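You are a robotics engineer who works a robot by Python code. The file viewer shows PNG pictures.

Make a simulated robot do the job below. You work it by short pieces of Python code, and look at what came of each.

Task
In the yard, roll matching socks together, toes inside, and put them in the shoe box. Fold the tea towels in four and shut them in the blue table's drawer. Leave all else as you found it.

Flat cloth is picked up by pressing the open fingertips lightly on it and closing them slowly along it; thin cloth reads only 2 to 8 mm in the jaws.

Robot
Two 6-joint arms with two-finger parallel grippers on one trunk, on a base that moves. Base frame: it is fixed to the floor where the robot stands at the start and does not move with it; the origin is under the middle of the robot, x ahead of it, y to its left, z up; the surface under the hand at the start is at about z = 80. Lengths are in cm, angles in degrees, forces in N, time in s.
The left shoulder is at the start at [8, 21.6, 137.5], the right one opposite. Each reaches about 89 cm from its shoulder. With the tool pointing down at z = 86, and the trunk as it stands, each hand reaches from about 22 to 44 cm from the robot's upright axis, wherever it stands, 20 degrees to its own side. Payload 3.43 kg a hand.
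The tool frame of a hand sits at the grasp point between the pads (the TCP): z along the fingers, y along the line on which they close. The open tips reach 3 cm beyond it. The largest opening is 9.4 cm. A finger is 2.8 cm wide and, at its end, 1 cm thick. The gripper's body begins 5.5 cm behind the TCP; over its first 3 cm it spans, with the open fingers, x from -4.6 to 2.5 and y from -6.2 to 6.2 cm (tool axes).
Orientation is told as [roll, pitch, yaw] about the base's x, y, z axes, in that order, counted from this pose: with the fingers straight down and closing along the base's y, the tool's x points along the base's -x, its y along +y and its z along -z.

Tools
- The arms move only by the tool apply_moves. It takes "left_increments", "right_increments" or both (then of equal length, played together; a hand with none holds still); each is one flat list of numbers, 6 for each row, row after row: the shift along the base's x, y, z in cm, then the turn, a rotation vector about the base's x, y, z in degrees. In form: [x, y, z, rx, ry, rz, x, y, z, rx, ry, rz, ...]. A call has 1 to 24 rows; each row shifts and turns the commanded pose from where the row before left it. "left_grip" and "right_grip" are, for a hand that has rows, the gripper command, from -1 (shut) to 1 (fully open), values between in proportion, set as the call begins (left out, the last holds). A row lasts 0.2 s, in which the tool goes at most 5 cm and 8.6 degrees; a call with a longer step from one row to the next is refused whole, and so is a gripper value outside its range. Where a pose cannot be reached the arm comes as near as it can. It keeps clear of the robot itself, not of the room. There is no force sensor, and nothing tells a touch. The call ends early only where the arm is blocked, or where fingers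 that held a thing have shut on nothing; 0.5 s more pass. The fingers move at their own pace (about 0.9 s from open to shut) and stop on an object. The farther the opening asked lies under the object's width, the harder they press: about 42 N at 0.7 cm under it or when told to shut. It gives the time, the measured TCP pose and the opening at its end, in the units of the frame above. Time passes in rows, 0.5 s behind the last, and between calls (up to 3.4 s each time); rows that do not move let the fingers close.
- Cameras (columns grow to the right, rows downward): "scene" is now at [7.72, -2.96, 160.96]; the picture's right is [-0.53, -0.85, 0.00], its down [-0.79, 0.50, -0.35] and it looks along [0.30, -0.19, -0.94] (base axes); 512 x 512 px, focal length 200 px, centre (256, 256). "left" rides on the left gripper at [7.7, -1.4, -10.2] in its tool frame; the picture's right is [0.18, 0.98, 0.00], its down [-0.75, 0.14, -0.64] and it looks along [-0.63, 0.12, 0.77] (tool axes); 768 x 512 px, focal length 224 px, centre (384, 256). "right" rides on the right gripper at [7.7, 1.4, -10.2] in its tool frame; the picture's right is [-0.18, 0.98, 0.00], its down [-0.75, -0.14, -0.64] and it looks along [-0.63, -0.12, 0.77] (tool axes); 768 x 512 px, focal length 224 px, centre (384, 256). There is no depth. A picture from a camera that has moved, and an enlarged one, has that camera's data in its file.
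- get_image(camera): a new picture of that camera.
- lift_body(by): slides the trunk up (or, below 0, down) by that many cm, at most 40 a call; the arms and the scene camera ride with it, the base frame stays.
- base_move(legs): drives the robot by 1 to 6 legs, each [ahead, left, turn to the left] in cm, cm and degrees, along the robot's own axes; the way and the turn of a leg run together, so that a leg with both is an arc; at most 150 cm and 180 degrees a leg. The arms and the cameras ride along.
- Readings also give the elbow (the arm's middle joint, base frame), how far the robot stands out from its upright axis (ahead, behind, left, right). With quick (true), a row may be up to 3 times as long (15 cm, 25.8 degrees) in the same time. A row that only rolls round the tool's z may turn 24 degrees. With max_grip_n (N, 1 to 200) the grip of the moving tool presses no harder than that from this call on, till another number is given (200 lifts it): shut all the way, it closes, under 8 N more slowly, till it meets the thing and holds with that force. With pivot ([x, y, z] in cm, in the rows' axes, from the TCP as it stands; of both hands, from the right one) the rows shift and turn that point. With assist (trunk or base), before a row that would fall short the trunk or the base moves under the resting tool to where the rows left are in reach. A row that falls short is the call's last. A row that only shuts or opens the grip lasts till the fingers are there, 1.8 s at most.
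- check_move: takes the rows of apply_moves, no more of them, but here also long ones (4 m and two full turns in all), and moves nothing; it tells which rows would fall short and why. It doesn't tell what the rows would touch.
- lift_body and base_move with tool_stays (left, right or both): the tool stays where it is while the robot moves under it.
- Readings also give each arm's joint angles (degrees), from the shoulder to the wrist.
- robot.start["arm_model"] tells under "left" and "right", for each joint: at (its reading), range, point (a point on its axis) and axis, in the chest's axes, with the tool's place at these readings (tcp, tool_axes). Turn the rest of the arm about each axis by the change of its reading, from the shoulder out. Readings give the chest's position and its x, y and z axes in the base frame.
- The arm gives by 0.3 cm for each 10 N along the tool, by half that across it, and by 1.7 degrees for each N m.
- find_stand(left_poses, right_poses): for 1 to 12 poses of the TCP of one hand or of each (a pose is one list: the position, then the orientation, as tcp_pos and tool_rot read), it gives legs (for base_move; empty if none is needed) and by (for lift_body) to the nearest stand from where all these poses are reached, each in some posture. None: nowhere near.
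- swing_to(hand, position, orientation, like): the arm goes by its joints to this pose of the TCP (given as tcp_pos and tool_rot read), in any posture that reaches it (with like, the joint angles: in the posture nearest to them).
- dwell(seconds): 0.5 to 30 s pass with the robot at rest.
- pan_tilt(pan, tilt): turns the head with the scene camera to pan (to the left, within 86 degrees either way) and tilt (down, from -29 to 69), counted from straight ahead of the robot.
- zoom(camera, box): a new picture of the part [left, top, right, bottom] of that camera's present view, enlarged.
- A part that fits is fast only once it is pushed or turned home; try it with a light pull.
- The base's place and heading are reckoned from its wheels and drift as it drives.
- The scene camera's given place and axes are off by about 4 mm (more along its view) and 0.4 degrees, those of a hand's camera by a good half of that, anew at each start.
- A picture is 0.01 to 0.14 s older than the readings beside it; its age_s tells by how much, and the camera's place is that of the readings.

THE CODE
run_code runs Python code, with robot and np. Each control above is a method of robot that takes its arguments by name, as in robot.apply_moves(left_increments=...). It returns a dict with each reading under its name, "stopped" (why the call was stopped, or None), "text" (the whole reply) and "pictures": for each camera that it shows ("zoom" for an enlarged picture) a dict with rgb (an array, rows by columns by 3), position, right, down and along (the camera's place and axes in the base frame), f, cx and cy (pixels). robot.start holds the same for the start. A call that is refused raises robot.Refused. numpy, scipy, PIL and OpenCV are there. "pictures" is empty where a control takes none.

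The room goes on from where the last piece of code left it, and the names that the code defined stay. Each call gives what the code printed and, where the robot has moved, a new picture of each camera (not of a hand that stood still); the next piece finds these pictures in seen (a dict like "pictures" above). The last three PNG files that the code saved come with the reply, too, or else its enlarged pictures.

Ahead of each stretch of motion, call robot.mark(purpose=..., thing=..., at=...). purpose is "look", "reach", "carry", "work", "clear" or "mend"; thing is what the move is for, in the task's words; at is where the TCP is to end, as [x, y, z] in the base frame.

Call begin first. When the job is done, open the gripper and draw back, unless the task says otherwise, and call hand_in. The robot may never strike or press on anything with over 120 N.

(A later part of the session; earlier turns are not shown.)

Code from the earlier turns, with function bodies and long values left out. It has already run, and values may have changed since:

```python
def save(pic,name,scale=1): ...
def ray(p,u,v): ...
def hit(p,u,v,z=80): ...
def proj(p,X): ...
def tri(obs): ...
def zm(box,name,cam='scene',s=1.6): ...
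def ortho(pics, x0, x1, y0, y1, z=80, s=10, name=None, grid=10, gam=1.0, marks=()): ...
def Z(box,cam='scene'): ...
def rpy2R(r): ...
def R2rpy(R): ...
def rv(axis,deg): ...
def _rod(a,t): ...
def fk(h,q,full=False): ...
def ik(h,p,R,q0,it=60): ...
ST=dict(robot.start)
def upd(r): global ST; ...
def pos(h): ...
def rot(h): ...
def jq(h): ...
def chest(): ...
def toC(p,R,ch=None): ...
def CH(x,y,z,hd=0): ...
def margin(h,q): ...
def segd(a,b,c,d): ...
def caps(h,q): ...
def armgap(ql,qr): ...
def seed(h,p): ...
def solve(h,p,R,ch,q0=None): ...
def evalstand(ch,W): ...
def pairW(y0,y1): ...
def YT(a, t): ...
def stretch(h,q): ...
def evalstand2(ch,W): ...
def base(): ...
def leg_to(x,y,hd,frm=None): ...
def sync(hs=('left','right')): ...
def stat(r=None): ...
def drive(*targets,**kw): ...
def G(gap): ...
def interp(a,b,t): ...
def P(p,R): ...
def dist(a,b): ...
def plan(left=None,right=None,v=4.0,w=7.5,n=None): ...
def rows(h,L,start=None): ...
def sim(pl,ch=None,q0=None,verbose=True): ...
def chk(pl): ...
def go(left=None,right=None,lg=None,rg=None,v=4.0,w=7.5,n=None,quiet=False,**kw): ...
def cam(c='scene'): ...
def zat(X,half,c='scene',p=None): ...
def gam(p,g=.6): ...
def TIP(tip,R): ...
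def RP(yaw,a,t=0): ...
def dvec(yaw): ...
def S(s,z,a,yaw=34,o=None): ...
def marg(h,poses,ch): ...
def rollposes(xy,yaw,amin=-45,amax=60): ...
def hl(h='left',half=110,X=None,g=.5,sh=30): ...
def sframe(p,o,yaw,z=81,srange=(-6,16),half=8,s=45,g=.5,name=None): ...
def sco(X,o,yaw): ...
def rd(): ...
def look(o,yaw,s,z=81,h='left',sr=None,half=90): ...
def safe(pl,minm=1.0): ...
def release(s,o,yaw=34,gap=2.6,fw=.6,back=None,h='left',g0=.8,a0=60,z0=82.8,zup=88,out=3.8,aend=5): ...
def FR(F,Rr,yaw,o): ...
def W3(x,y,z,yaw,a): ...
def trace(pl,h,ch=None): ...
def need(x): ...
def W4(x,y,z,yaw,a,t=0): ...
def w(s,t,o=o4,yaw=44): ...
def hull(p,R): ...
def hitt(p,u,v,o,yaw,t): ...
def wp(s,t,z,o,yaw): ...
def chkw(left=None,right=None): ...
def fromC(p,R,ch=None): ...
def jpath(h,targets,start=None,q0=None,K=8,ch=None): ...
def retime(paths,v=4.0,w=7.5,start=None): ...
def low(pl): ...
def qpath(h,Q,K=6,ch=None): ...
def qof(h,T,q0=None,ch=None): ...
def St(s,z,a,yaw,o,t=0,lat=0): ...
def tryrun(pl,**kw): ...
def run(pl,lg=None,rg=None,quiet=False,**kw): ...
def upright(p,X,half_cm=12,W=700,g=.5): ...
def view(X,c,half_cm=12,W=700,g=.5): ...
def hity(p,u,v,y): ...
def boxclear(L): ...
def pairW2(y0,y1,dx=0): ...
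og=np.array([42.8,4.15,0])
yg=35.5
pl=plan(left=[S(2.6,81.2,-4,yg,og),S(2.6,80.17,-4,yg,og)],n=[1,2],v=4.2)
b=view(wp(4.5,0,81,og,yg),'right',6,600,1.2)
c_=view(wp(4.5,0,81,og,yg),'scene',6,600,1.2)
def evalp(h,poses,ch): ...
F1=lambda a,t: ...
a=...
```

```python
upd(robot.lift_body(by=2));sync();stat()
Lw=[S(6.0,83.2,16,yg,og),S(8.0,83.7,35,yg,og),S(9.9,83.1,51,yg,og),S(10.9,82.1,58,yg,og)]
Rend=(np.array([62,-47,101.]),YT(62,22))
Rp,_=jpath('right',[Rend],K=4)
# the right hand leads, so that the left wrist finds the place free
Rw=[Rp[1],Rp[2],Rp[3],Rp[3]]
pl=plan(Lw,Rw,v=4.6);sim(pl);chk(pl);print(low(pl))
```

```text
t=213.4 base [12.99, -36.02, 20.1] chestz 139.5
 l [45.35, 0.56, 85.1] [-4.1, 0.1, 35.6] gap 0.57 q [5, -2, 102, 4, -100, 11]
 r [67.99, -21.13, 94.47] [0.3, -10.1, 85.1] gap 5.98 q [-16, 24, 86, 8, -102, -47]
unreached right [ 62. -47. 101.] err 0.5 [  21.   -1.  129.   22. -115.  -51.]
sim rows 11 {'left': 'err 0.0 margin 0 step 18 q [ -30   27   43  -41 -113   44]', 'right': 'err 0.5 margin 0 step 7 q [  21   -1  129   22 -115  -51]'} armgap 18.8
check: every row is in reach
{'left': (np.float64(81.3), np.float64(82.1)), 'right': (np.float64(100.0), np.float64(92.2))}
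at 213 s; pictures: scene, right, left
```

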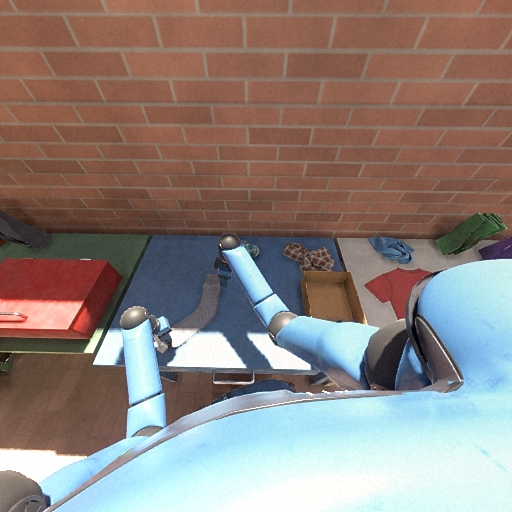

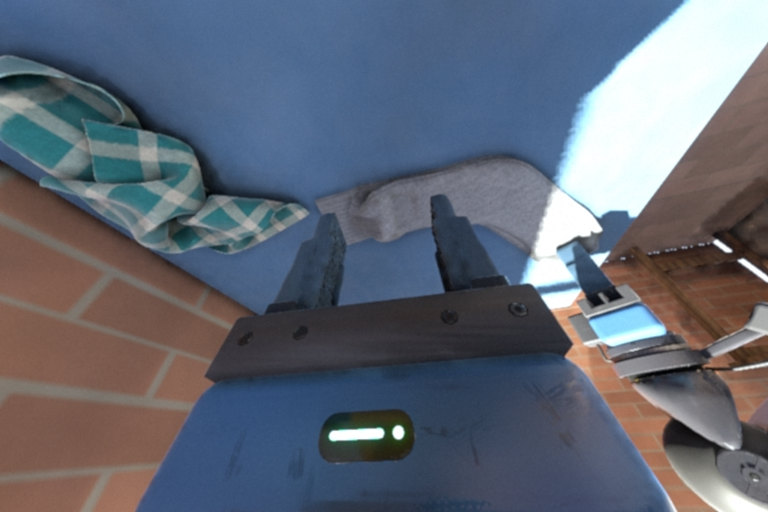

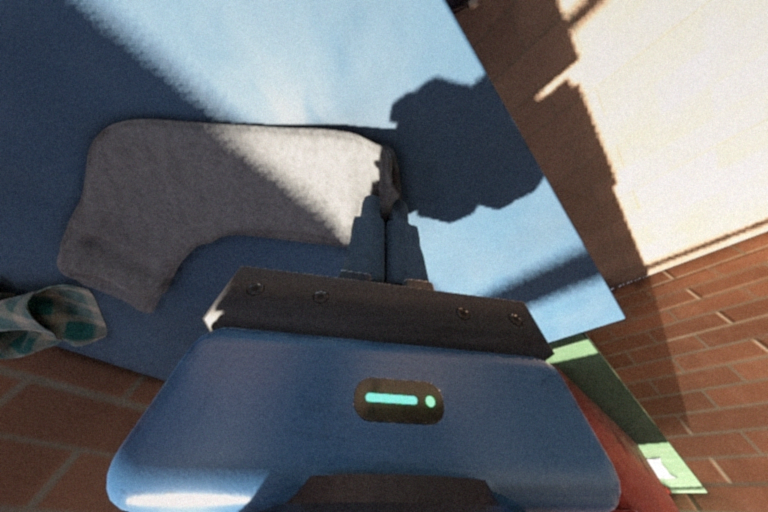

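```python
Lw=[St(6.0,83.0,16,yg,og,1),St(8.0,83.5,35,yg,og,2),St(9.9,83.0,51,yg,og,2),St(10.9,82.1,58,yg,og,1)]
Rend=(np.array([64,-44,98.]),YT(62,22))
Rp,_=jpath('right',[Rend],K=4);Rw=[Rp[0],Rp[1],Rp[2],Rp[3]]
pl=plan(Lw,Rw,v=4.6);sim(pl);r=chk(pl)
assert 'every row' in r['text']
run(pl)
X=wp(9.5,0,81.3,og,yg)
a=view(X,'left',7,600,1.0);b=view(X,'right',9,600,1.2);c_=view(X,'scene',8,600,1.2)
save(np.hstack([a['rgb'],b['rgb'],c_['rgb']]),'o.png')
```

```text
sim rows 11 {'left': 'err 0.0 margin 1 step 10 q [ -30   26   45  -41 -112   44]', 'right': 'err 0.0 margin 6 step 5 q [  15    0  122   19 -109  -49]'} armgap 12.9
check: every row is in reach
t=216.0 base [12.99, -36.02, 20.1] chestz 139.5
 l [50.62, -6.87, 83.71] [58.1, -0.6, 34.4] gap 0.37 q [-30, 26, 44, -41, -112, 44]
 r [63.89, -44.01, 98.08] [-0.1, -22.2, 62.0] gap 5.98 q [15, 0, 122, 19, -109, -49]
at 216 s; pictures: scene, right, left, o.png
```

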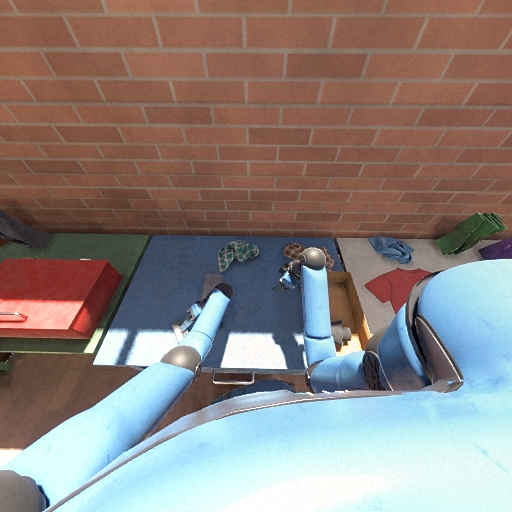

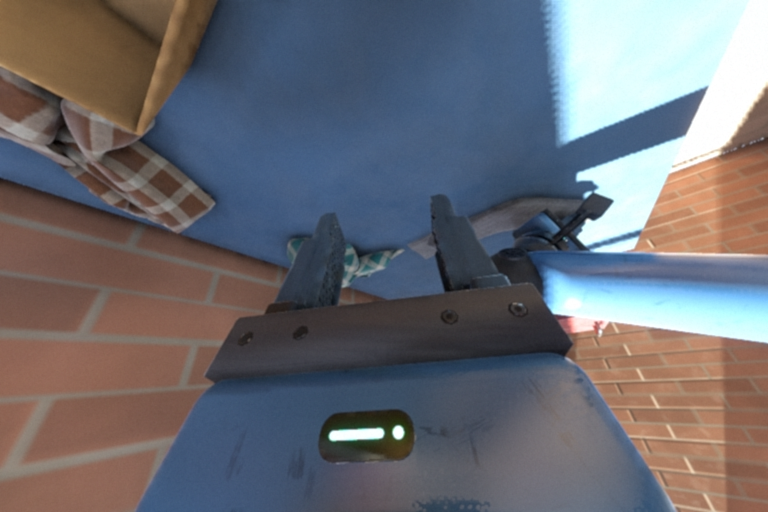

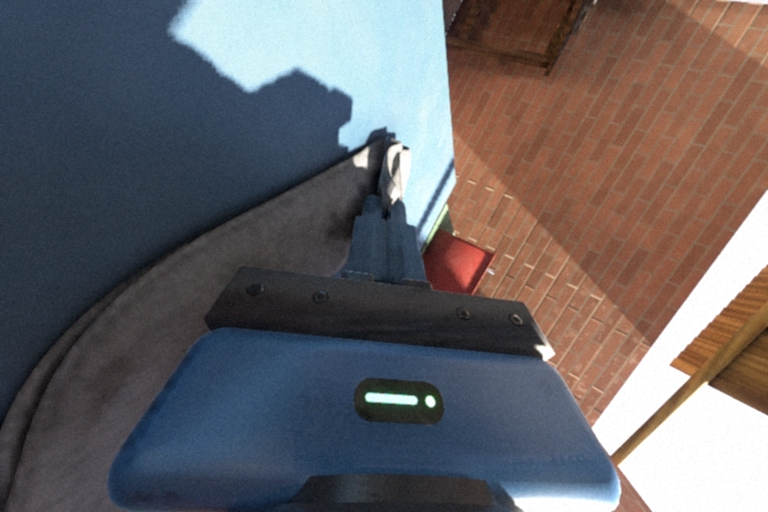

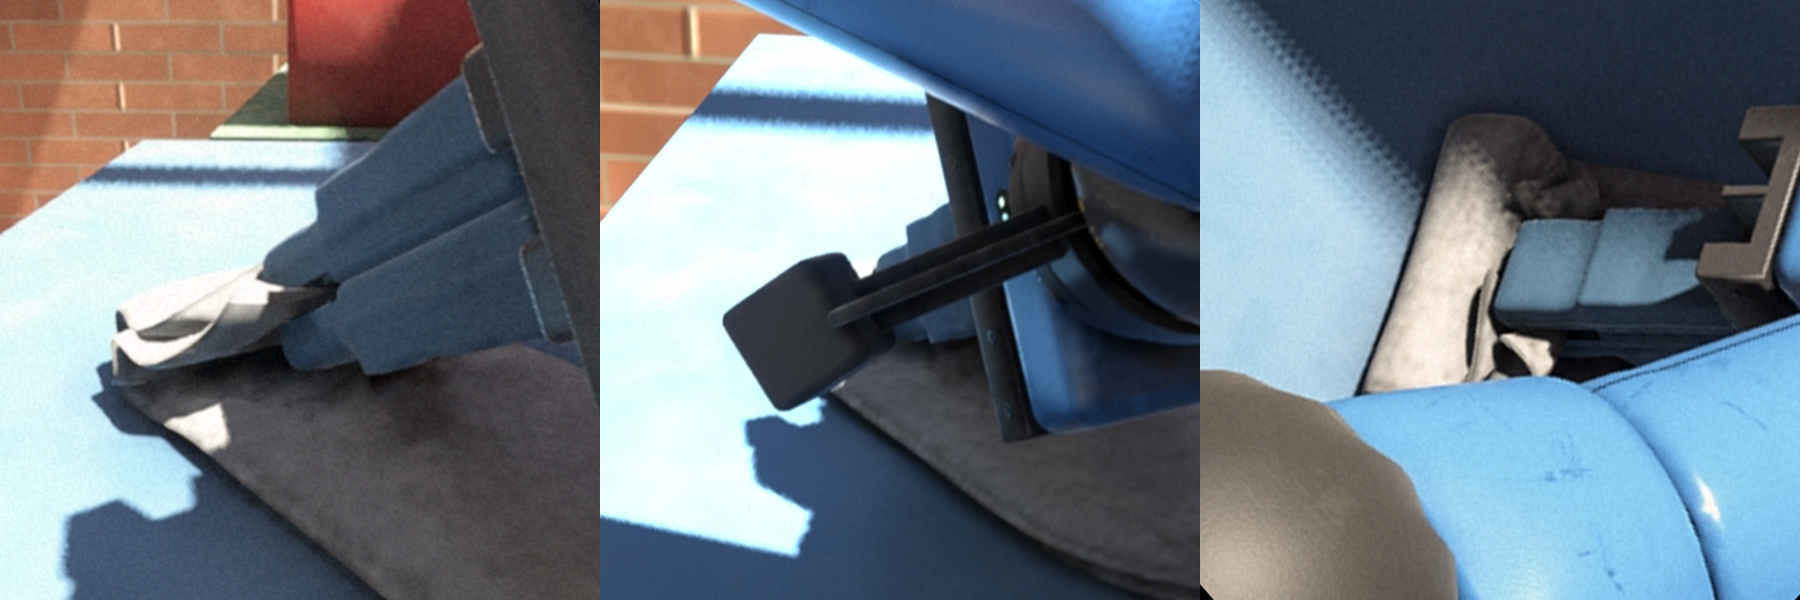

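```python
X=wp(9.8,-1,81.6,og,yg)
a=view(X,'left',4,800,.9);c_=view(wp(10,0,81.8,og,yg),'scene',6,800,.8)
save(np.hstack([a['rgb'],c_['rgb']]),'o.png')
im=sframe(zat(X,18),og,yg,81.8,(4,20),7,50,.8);save(im,'o2.png')
```

```text
at 216 s; pictures: o.png, o2.png
```

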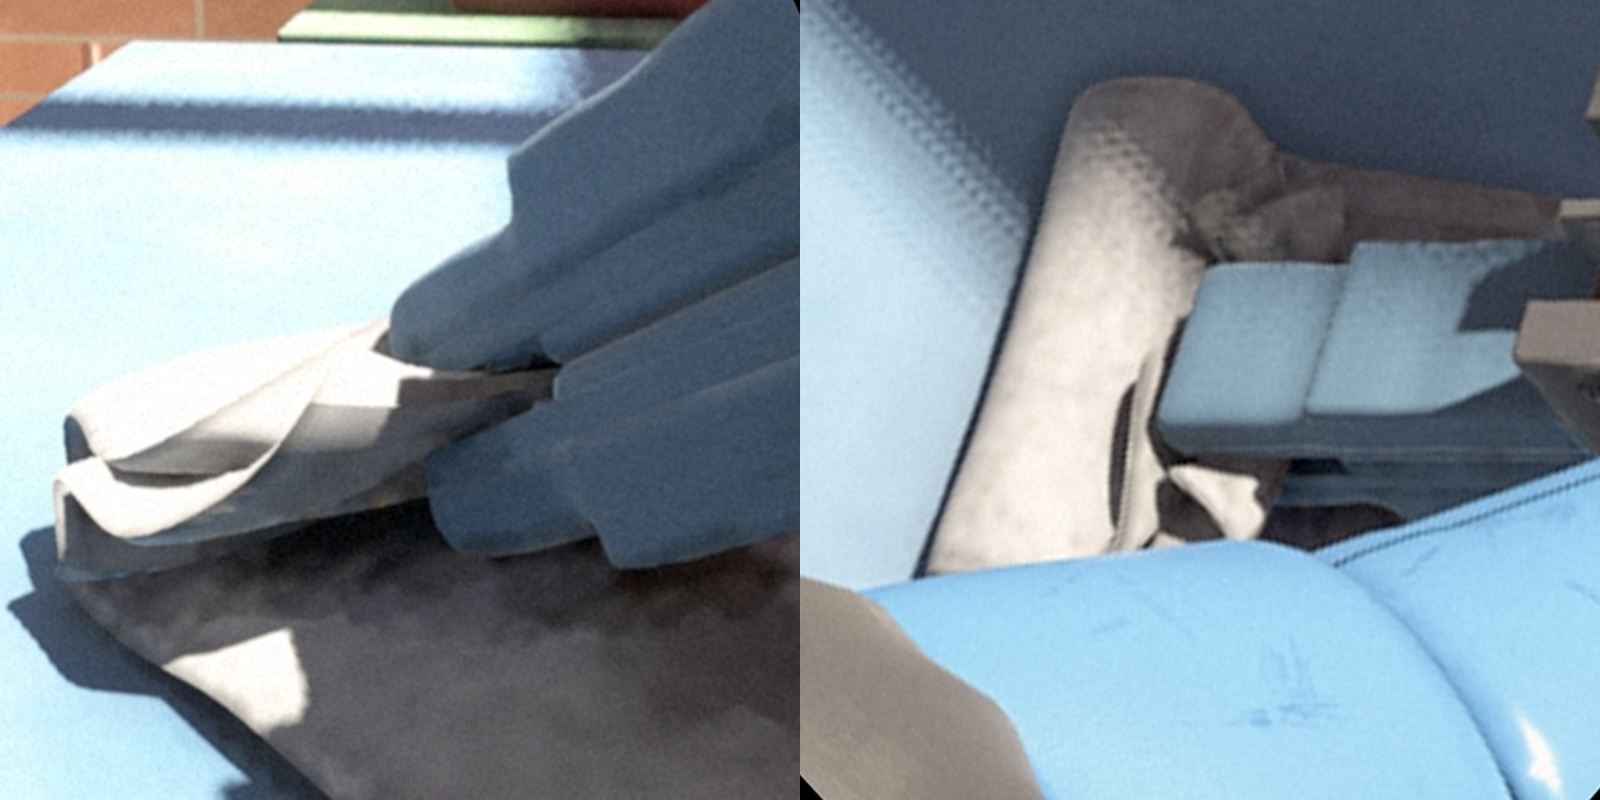

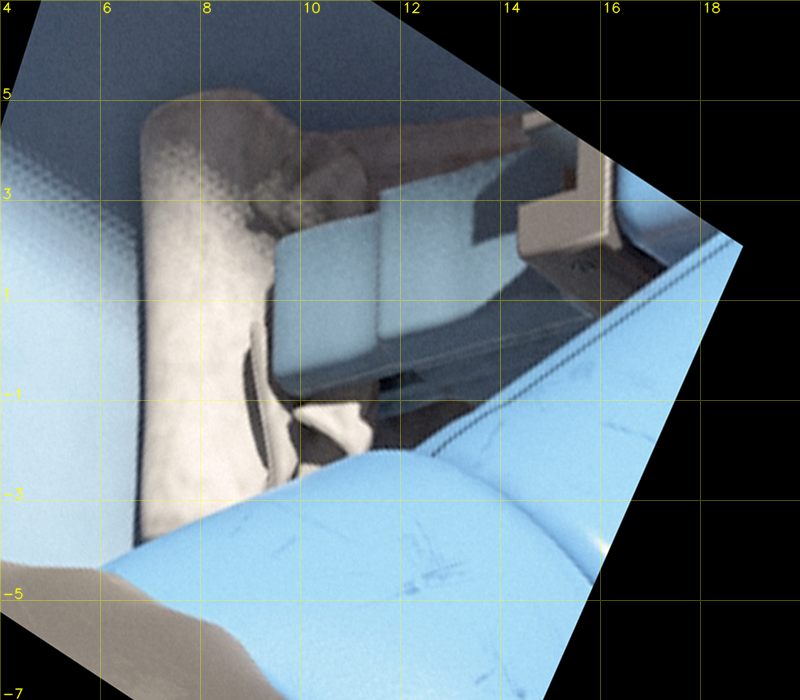

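```python
robot.mark(purpose='clear',thing='grey socks',at=S(13,82,14,yg,og)[0].tolist())
for F,Rr in(((12.0,81.8),(10.8,82.9)),((13.6,81.5),(10.3,83.0)),((16.4,81.5),(9.7,82.9))):
    T,g=FR(F,Rr,yg,og);pl=plan(left=[T],w=8.4);safe(pl);run(pl,lg=g,quiet=True)
stat()
X=wp(11.5,0,81.3,og,yg)
a=view(X,'left',7,600,.9);b=view(X,'right',9,600,1.0);c_=view(X,'scene',8,600,.9)
save(np.hstack([a['rgb'],b['rgb'],c_['rgb']]),'o.png')
```

```text
t=219.0 base [12.99, -36.01, 20.1] chestz 139.5
 l [50.7, -7.02, 85.22] [11.9, -0.4, 35.3] gap 6.89 q [-16, 7, 92, -11, -105, 30]
 r [63.92, -43.99, 98.05] [-0.1, -22.0, 62.0] gap 5.98 q [15, 0, 122, 19, -109, -49]
at 219 s; pictures: scene, left, o.png
```

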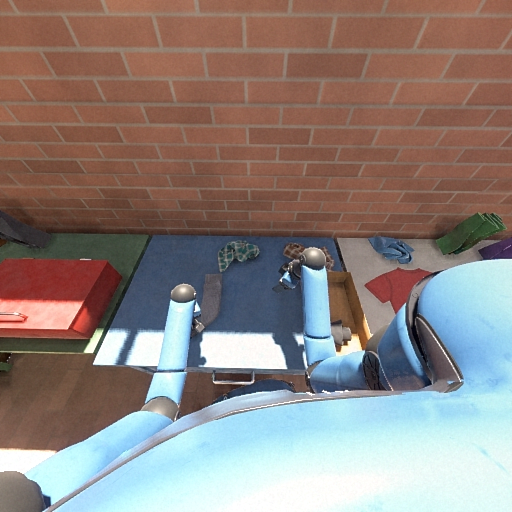

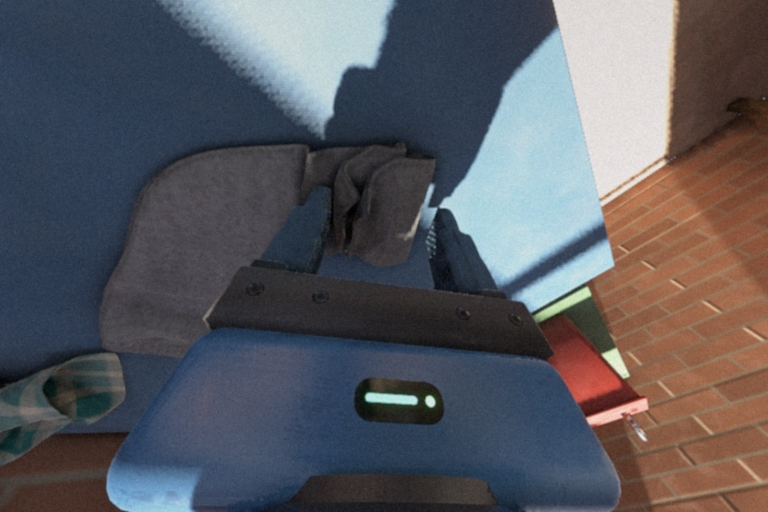

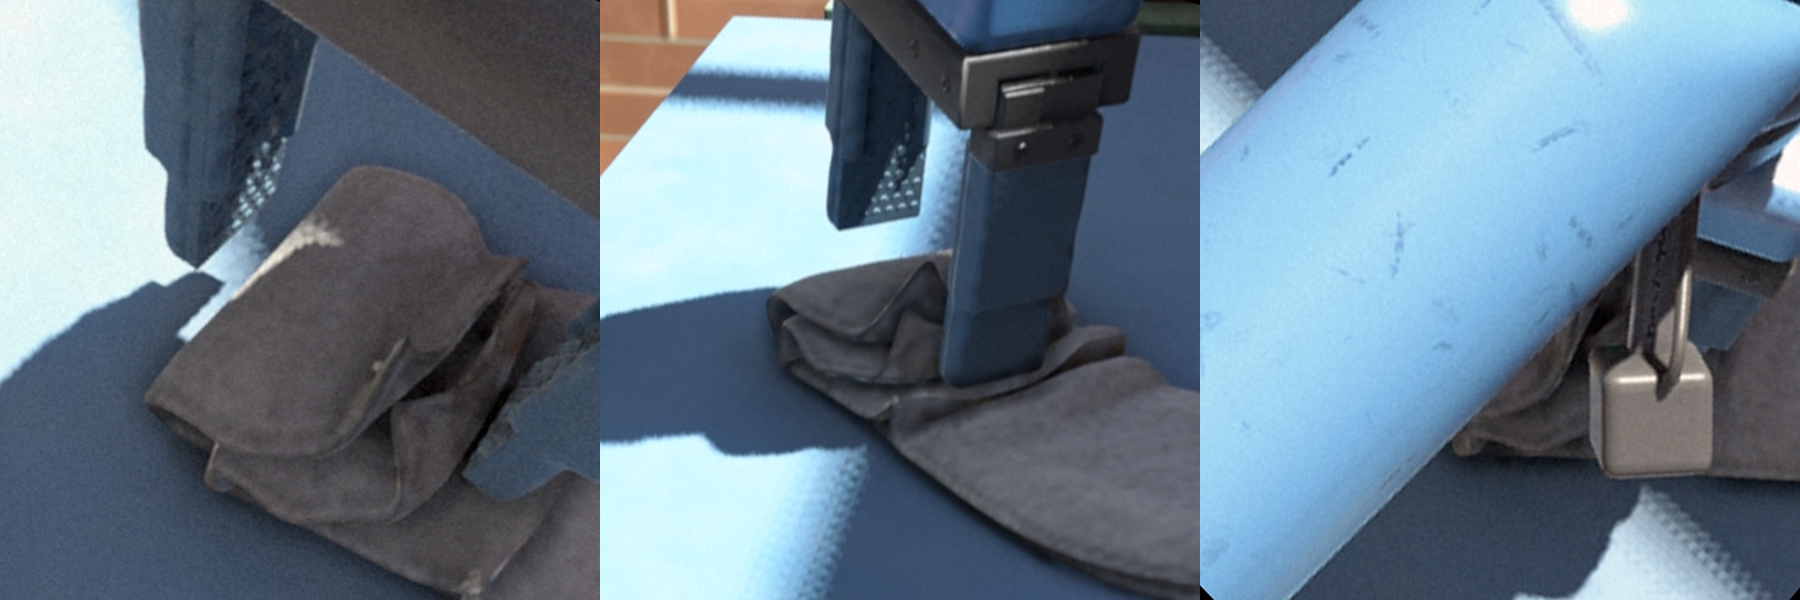

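```python
zl=zat(X,100,'left');zr=zat(X,22,'right')
im=sframe(zl,og,yg,81.3,(4,24),8,45,.7)
im2=sframe(cam('left'),og,yg,80.5,(4,24),8,45,.7)
save(np.hstack([im,im2]),'o2.png')
b=view(wp(12,-2,81.3,og,yg),'right',6,900,.7);a=view(wp(12,0,81.3,og,yg),'left',6,900,.7)
save(np.hstack([a['rgb'],b['rgb']]),'o.png');PA,PB=a,b
```

```text
at 219 s; pictures: o2.png, o.png
```

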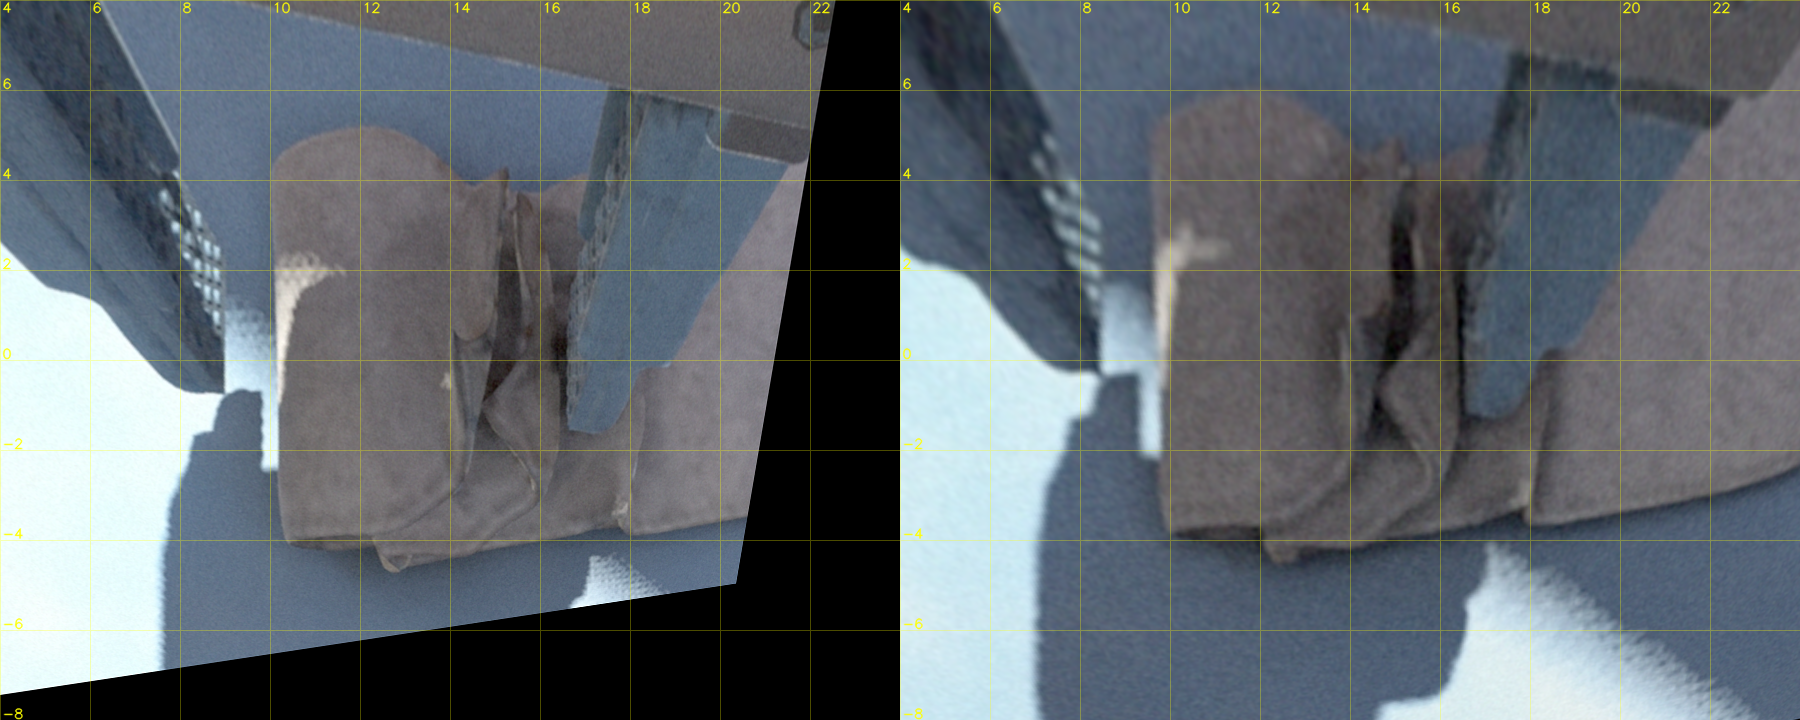

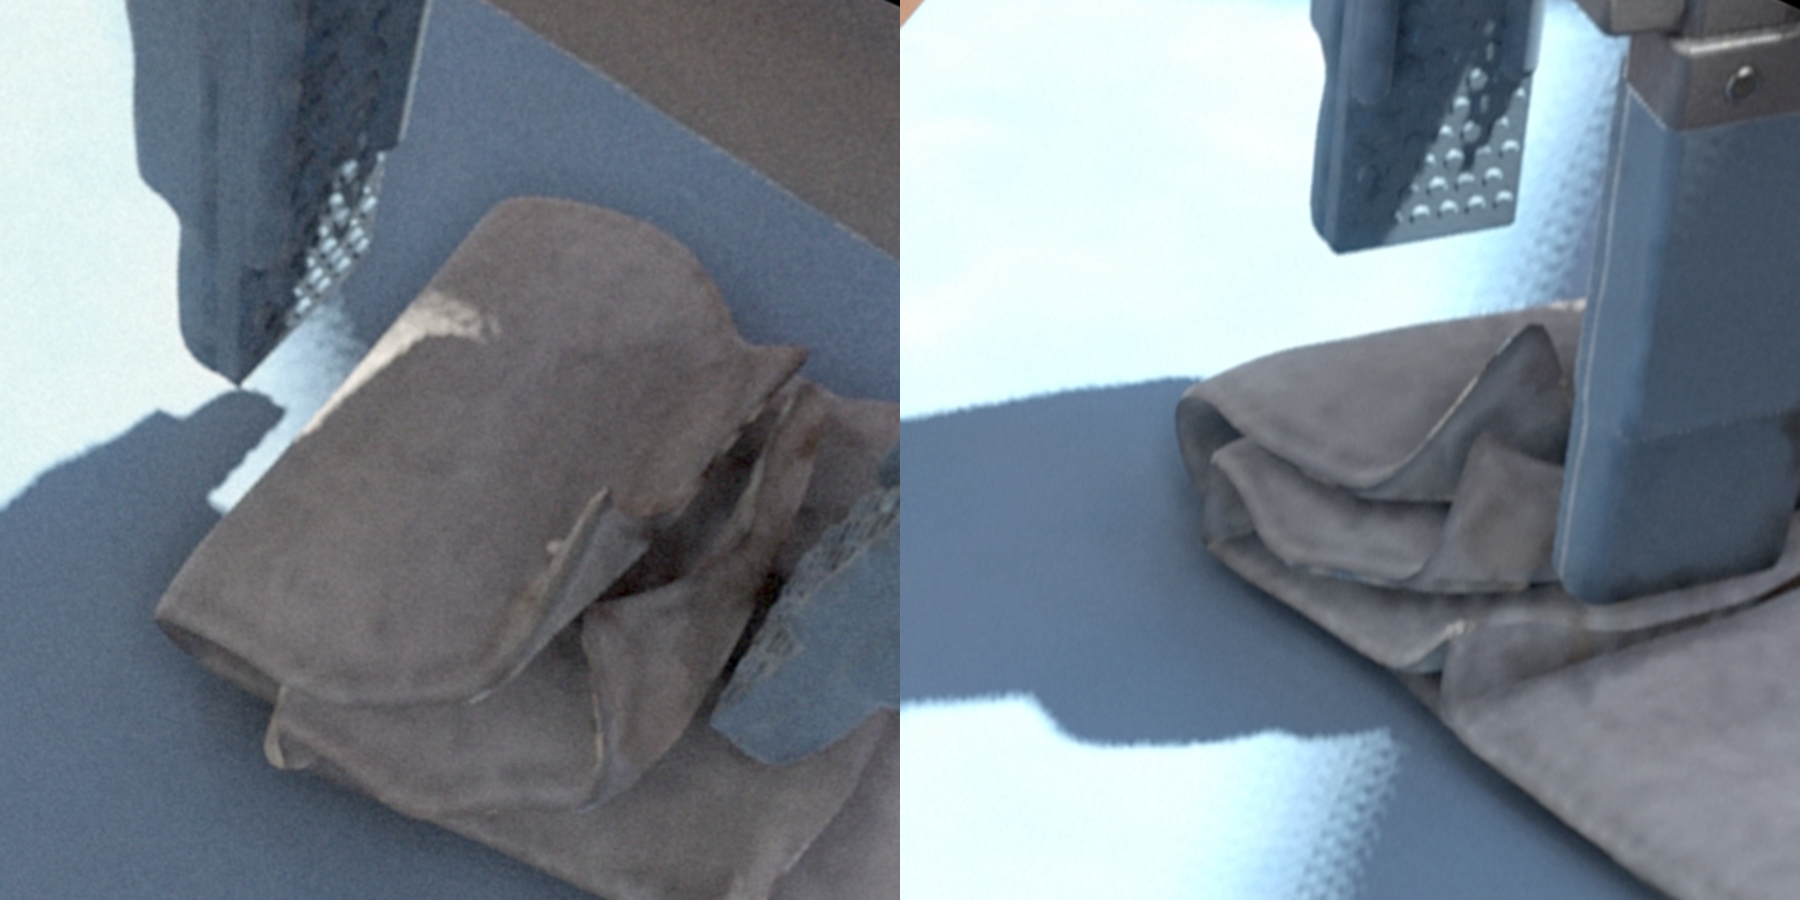

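```python
F2=[S(11.5,81,-33,yg,og),S(13.5,84.5,5,yg,og),S(17.5,84.8,35,yg+3,og),S(20.8,82.9,58,yg+5,og)]
F3=[(np.array([72,-12.8,83.2]),YT(90,0)),(np.array([58,-9,94.]),YT(55,10)),(np.array([47,-1,86.]),YT(40,0))]
res=[]
for x in(13,14.5):
  for y in(-38,-41,-44,-47,-50):
    for hd in(0,5,10,15,20):
      for zc in(139.5,141,142.5):
        ch=CH(x,y+.25,zc,hd);q=jq('left');m=99;ok=True;el=999
        for T in F2:
            q,e=solve('left',*T,ch,q)
            if e>.1: ok=False;break
            m=min(m,margin('left',q)[4]);el=min(el,q[2])
        if ok and m>1.5 and el>22: res.append((round(np.hypot(x-13,y+36)+abs(hd-20)*.35+(3 if zc>139.6 else 0),1),x,y,hd,zc,round(m,1),round(el)))
res.sort();print(*res[:14],sep='\n')
```

```text
(np.float64(14.6), 14.5, -47, 10, 139.5, np.float64(2.5), 34)
(np.float64(15.0), 13, -41, 0, 142.5, np.float64(2.7), 26)
(np.float64(15.2), 14.5, -41, 0, 142.5, np.float64(2.1), 37)
(np.float64(16.2), 13, -47, 5, 139.5, np.float64(2.6), 37)
(np.float64(16.2), 13, -44, 5, 141, np.float64(2.8), 24)
(np.float64(16.4), 14.5, -47, 5, 139.5, np.float64(2.0), 44)
(np.float64(16.4), 14.5, -44, 5, 141, np.float64(2.1), 36)
(np.float64(16.4), 14.5, -44, 5, 142.5, np.float64(4.5), 25)
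(np.float64(17.6), 14.5, -50, 10, 139.5, np.float64(4.7), 34)
(np.float64(18.0), 13, -47, 0, 139.5, np.float64(2.3), 46)
(np.float64(18.0), 13, -44, 0, 141, np.float64(2.4), 39)
(np.float64(18.0), 13, -44, 0, 142.5, np.float64(4.8), 30)
(np.float64(18.1), 14.5, -44, 0, 141, np.float64(1.6), 46)
(np.float64(18.1), 14.5, -44, 0, 142.5, np.float64(4.3), 39)
at 219 s; pictures: none, as the robot has not moved
```

```python
ps=cam('scene')
z1=Z([150,330,370,450]);save(gam(z1,.6),'o.png')
pr_=cam('right')
for nm,T in(('a',F2[-1]),):
    r=robot.find_stand(left_poses=[list(T[0])+list(R2rpy(T[1])) for T in F2]);print(r['text'][:400])
print(ST['stands out'])
```

```text
legs: [[-7.5, 0.0, 0.0], [0.0, 0.0, -60.0]]
by: 0.0
[51.0, 41.0, 35.0, 35.0]
at 219 s; pictures: scene, o.png
```

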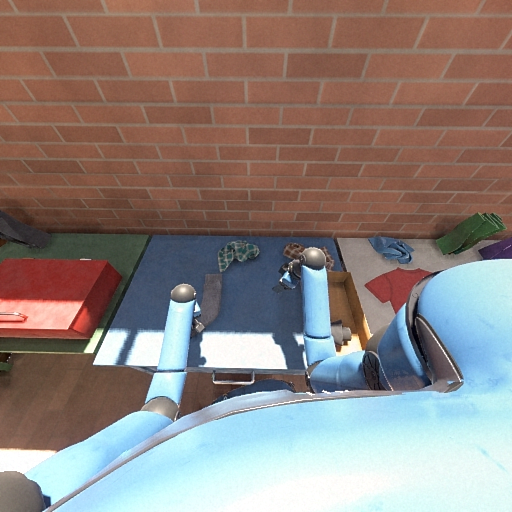

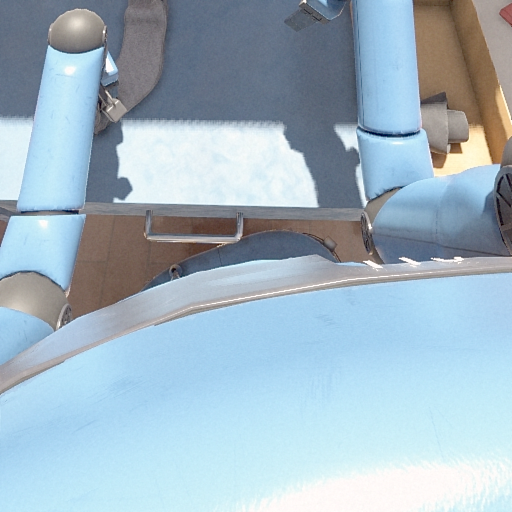

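```python
for zz in(10,20,30):
    print(zz,[hit(z1,u,v,zz).round(1)[:2].tolist() for u,v in((145,288),(200,255),(260,232),(300,230),(325,238),(340,258))])
print('handle',[hit(z1,u,v,73).round(1).tolist() for u,v in((146,238),(240,240))])
```

```text
10 [[26.7, -7.3], [34.6, -21.3], [40.6, -37.9], [41.5, -49.3], [39.8, -56.3], [35.3, -60.1]]
20 [[26.5, -9.1], [33.8, -22.2], [39.5, -37.7], [40.4, -48.3], [38.8, -54.9], [34.5, -58.5]]
30 [[26.3, -10.9], [33.1, -23.1], [38.4, -37.5], [39.2, -47.4], [37.7, -53.5], [33.7, -56.8]]
handle [[32.1, -17.5, 73.0], [32.4, -33.3, 73.0]]
at 219 s; pictures: none, as the robot has not moved
```

```python
OUT=np.array([[25.5,0],[25.5,-12],[24,-20],[21,-25],[17,-28],[8,-29],[-20,-29],[-25,-20],[-25,20],[-20,29],[8,29],[17,28],[21,25],[24,20],[25.5,12],[25.5,0]])
OUTd=np.vstack([OUT[i]+(OUT[i+1]-OUT[i])*t for i in range(len(OUT)-1) for t in np.linspace(0,1,6)])
def legroom(x,y,hd):
    Pp=OUTd@rv([0,0,1],hd)[:2,:2].T+[x,y];m=99
    for x0,x1,y0,y1 in((36.5,42,-82,-71),(36.5,42,20,33)):
        d=np.hypot(np.maximum(0,np.maximum(x0-Pp[:,0],Pp[:,0]-x1)),np.maximum(0,np.maximum(y0-Pp[:,1],Pp[:,1]-y1)));m=min(m,d.min())
    return round(m,1)
print(legroom(13,-36,20),legroom(10,-52,0))
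res=[]
for x in(10,11.5,13,14.5):
  for y in(-38,-41,-44,-47,-50):
    for hd in(-15,-10,-5,0,5):
      if legroom(x,y,hd)<5: continue
      for zc in(139.5,):
        ch=CH(x,y+.25,zc,hd);q=jq('left');m=99;ok=True;el=999
        for T in F2:
            q,e=solve('left',*T,ch,q)
            if e>.1: ok=False;break
            m=min(m,margin('left',q)[4]);el=min(el,q[2])
        if ok and m>1.5 and el>22: res.append((round(np.hypot(x-13,y+36)+abs(hd-20)*.35,1),x,y,hd,zc,round(m,1),round(el),legroom(x,y,hd)))
res.sort();print(*res[:10],sep='\n')
```

```text
12.1 2.3
(np.float64(21.9), 10, -47, -10, 139.5, np.float64(3.0), 49, np.float64(6.0))
(np.float64(23.7), 10, -47, -15, 139.5, np.float64(2.3), 55, np.float64(7.0))
(np.float64(26.6), 10, -50, -15, 139.5, np.float64(5.1), 54, np.float64(5.7))
at 219 s; pictures: none, as the robot has not moved
```

```python
robot.mark(purpose='reach',thing='grey socks',at=F2[0][0].tolist())
print(legroom(10.5,-46.5,-8),evalp('left',F2+F3,CH(10.5,-46.25,139.5,-8)))
r=drive((10.5,-46.5,-8),tool_stays='left')
X=wp(13,0,81.3,og,yg)
im=sframe(zat(X,100,'left'),og,yg,81.3,(4,24),8,45,.7)
im2=sframe(zat(X,25),og,yg,81.3,(4,24),8,45,.7)
save(np.hstack([im,im2]),'o2.png');print(sco(pos('left')+3*rot('left')[:,2],og,yg))
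```

```text
5.2 [(0.0, 64, 88, 31, -102), (0.0, 37, 105, -5, -105), (0.0, 16, 87, -32, -112), (0.0, 7, 48, -43, -112), (0.0, 22, 56, 0, -85), (0.0, 30, 110, -5, -107), (0.0, 52, 101, 0, -102)]
t=223.6 base [10.32, -46.45, -8.7] chestz 139.5
 l [51.36, -7.44, 85.14] [11.7, 0.0, 34.6] gap 6.89 q [35, 0, 100, -12, -102, 6]
 r [51.27, -77.98, 98.02] [-0.1, -22.0, 33.1] gap 5.98 q [15, 0, 122, 19, -109, -49]
[13.8  0.2 82.2]
at 224 s; pictures: scene, right, left, o2.png
```

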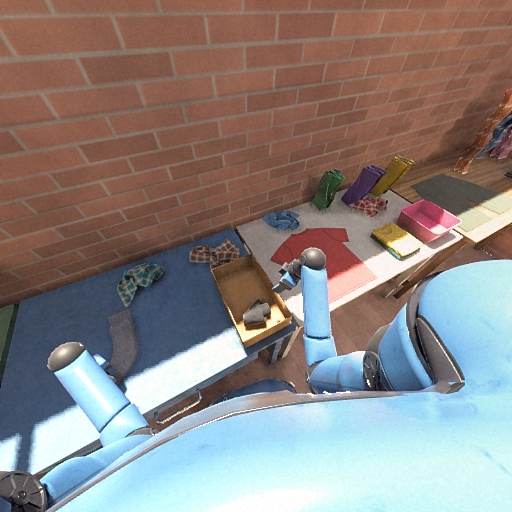

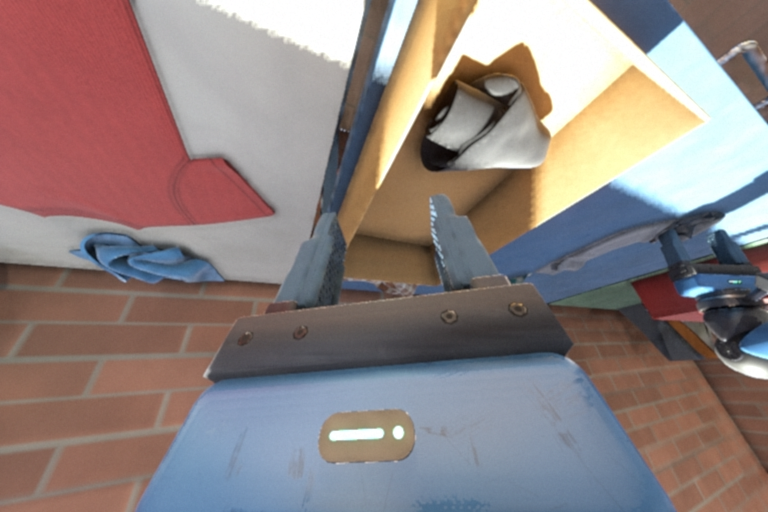

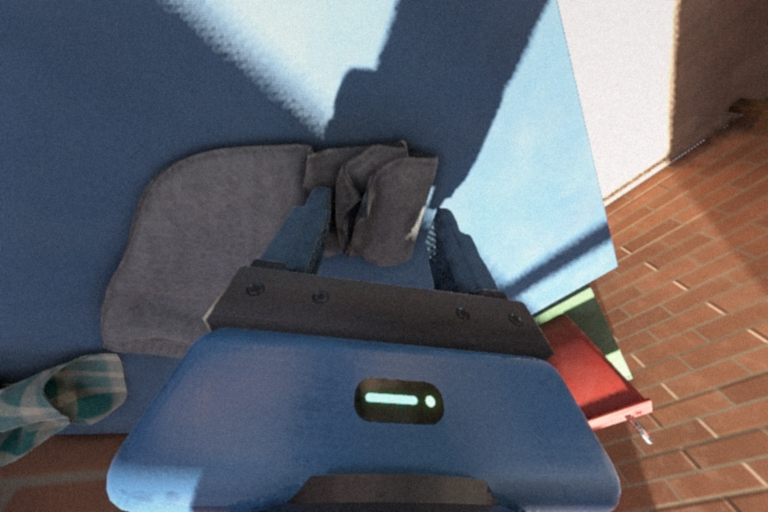

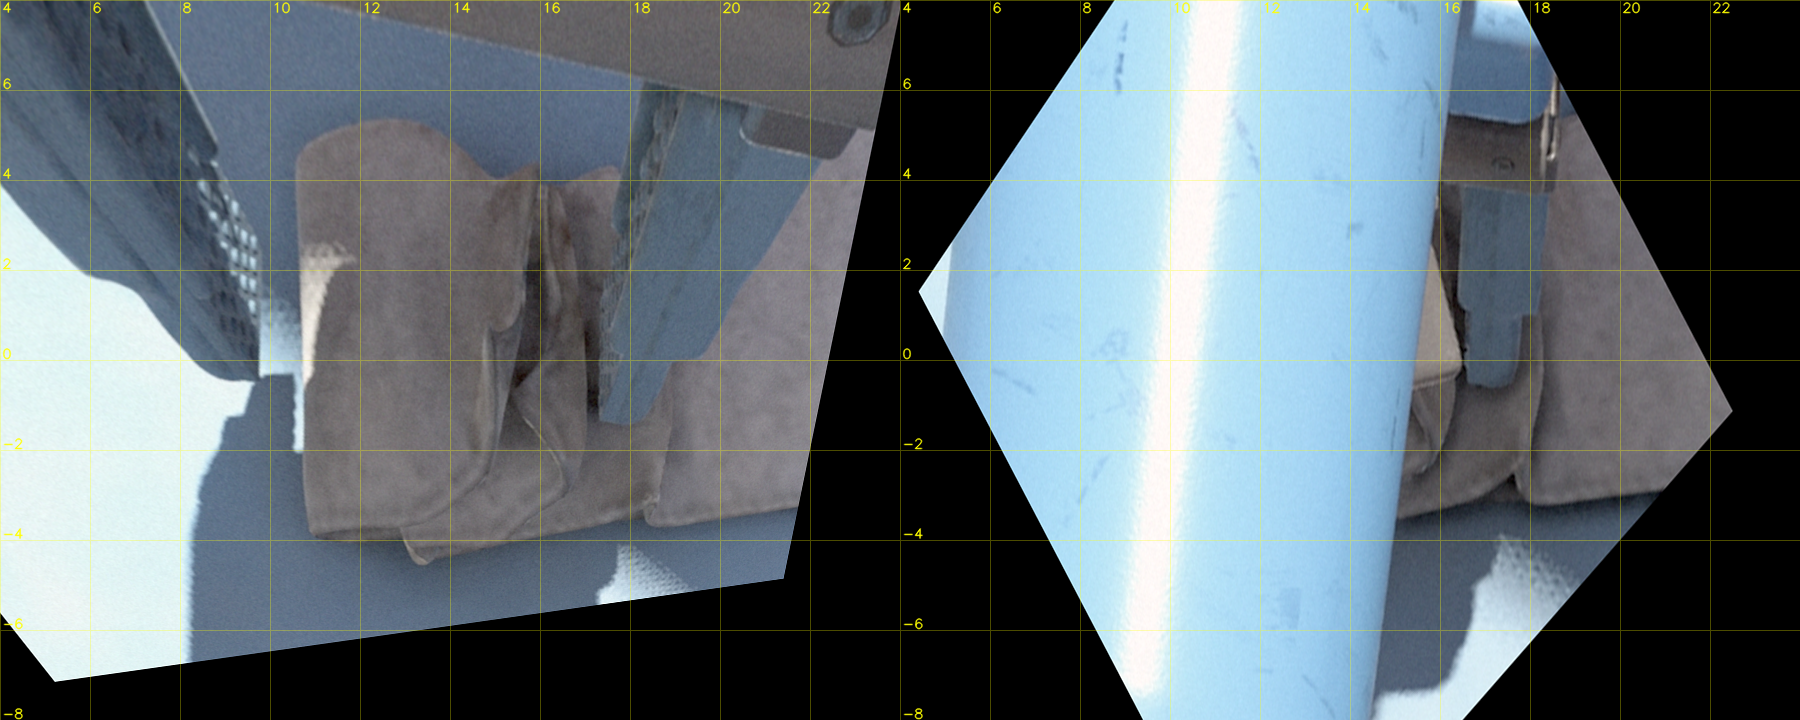

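```python
og=np.r_[w(.58,.2,og,yg),0]
save(np.hstack([view([50,-65,83],'right',9,800,.9)['rgb'],view([50,-65,83],'scene',9,800,.8)['rgb']]),'dark.png')
robot.mark(purpose='work',thing='grey socks',at=F2[-1][0].tolist())
T1,g1=FR((16.5,81.2),(9.5,81.7),yg,og);T2,g2=FR((16.4,80.75),(9.4,80.55),yg,og)
run(safe(plan(left=[T1,T2],w=8)),quiet=True)
T3,g3=FR((14.5,80.68),(9.7,80.45),yg,og)
go(left=[T3],lg=g3,n=[2],max_grip_n=16)
X=wp(12.5,0,81.3,og,yg)
im=sframe(zat(X,110,'left'),og,yg,81.3,(4,24),8,45,.7)
save(np.hstack([im,view(X,'left',6,720,.7)['rgb']]),'o2.png')
```

```text
t=226.5 base [10.32, -46.45, -8.7] chestz 139.5
 l [50.13, -6.03, 83.5] [-3.0, -0.2, 35.5] gap 4.91 q [46, -1, 99, 3, -98, -1]
 r [51.24, -77.96, 98.05] [-0.1, -22.0, 33.1] gap 5.98 q [15, 0, 122, 19, -109, -49]
at 227 s; pictures: scene, left, dark.png, o2.png
```

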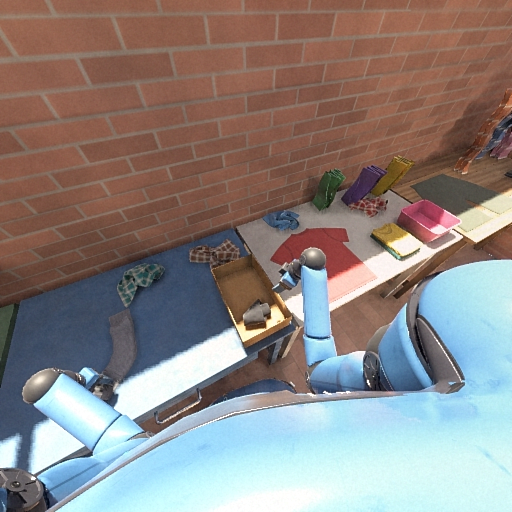

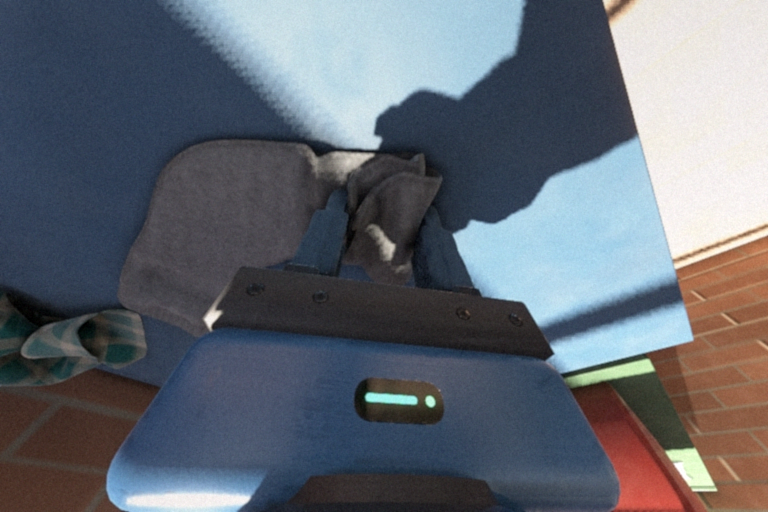

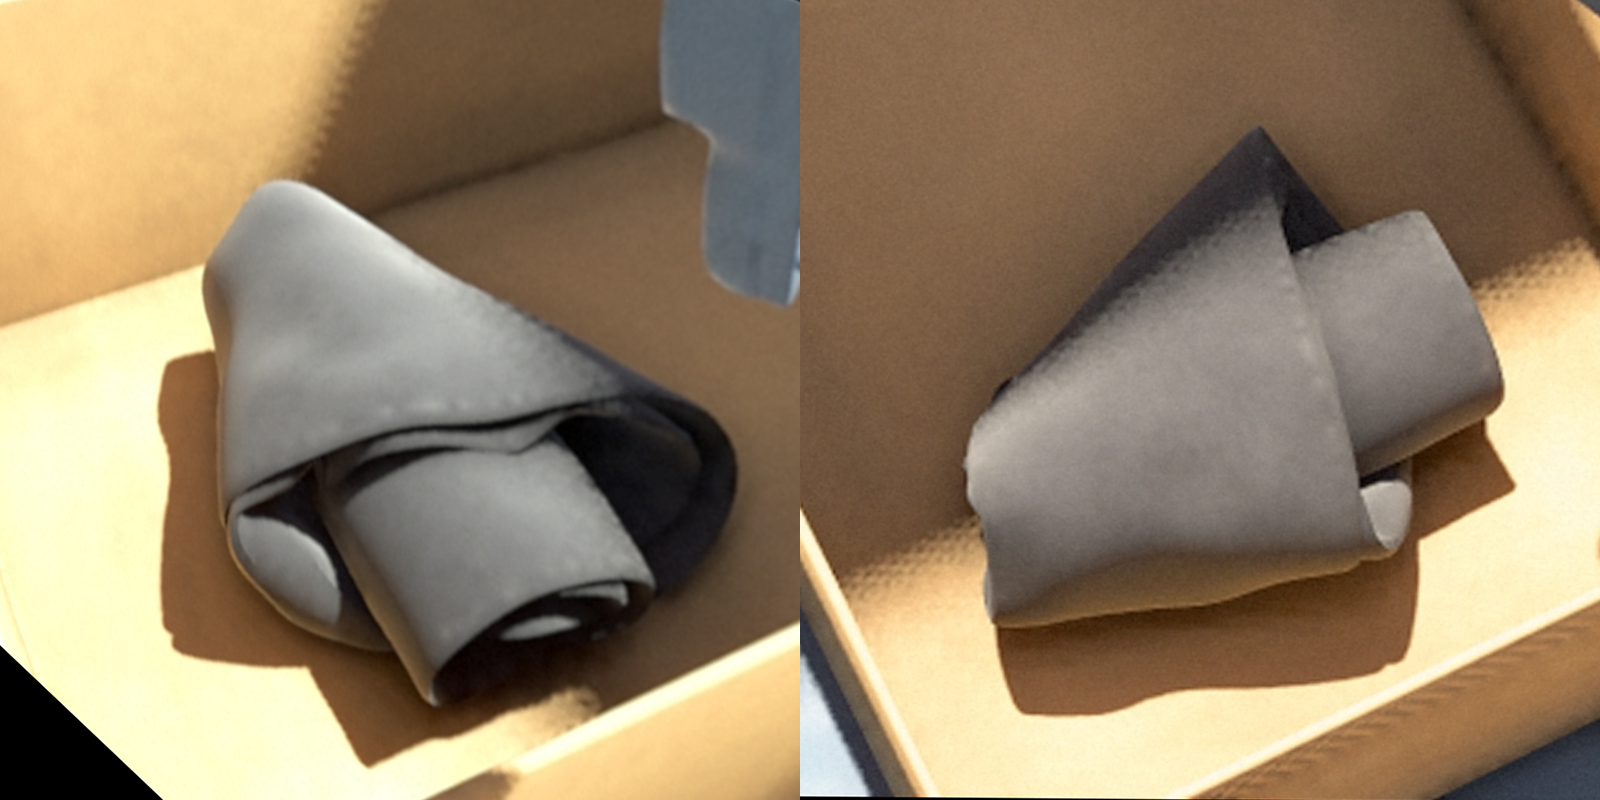

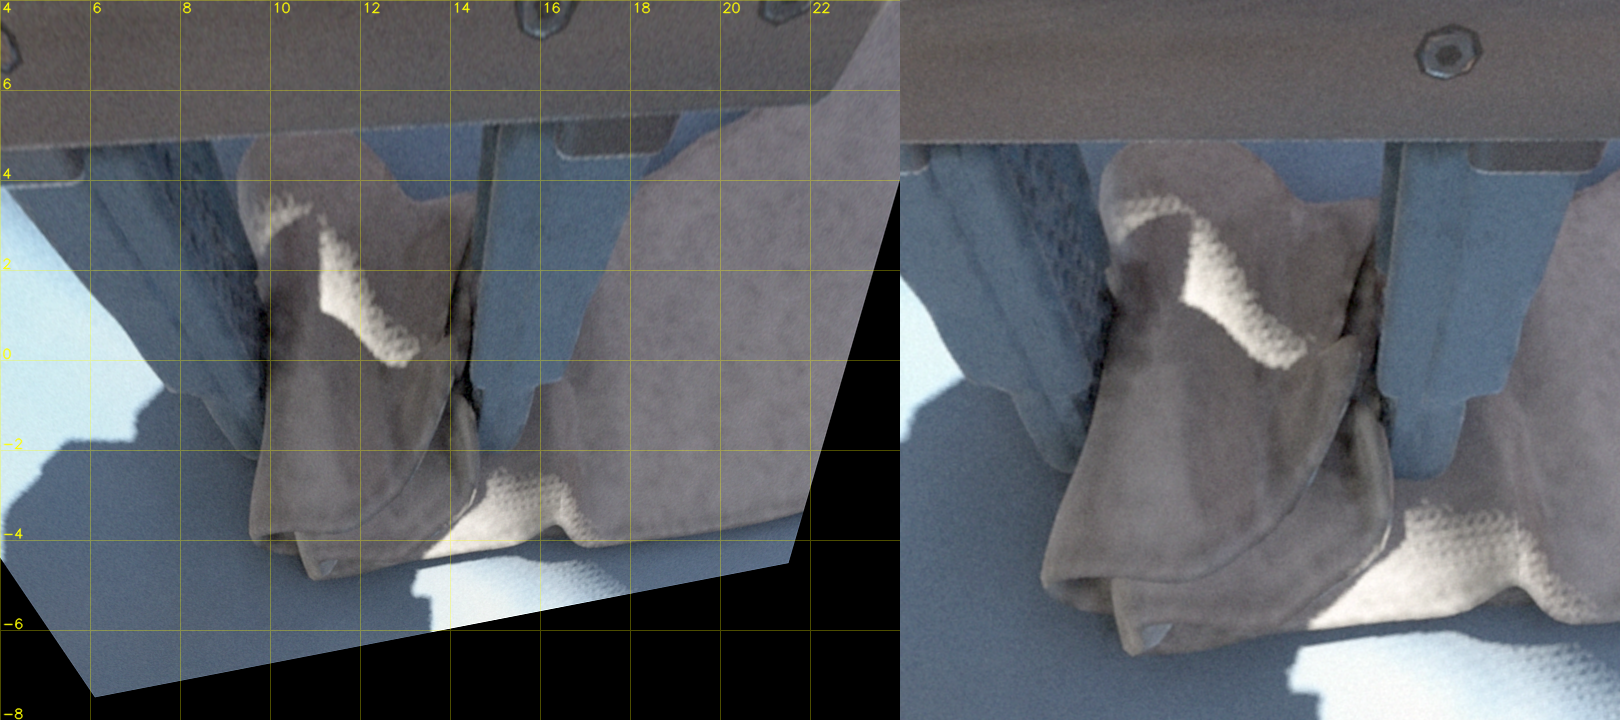

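```python
Ta,ga=FR((15.0,83.0),(9.5,80.6),yg,og)
Ta0,_=FR((15.1,81.0),(9.3,80.5),yg,og)
run(safe(plan(left=[Ta0,Ta],w=8.4)),lg=ga,quiet=True)
Tb,gb=FR((13.2,82.5),(9.55,80.6),yg,og);Tb2,gb2=FR((13.1,81.5),(9.8,80.45),yg,og)
run(safe(plan(left=[Tb,Tb2],w=8.4,n=[2,2])),lg=3.6)
X=wp(12.5,0,81.3,og,yg)
im=sframe(zat(X,110,'left'),og,yg,81.3,(4,24),8,45,.7)
save(np.hstack([im,view(X,'left',6,720,.7)['rgb']]),'o2.png')
```

```text
t=229.4 base [10.32, -46.44, -8.6] chestz 139.5
 l [49.31, -4.82, 83.83] [-17.6, -0.3, 35.6] gap 3.81 q [57, 0, 97, 18, -100, -10]
 r [51.24, -77.93, 98.04] [-0.1, -22.0, 33.1] gap 5.98 q [15, 0, 122, 19, -109, -49]
at 229 s; pictures: scene, left, o2.png
```

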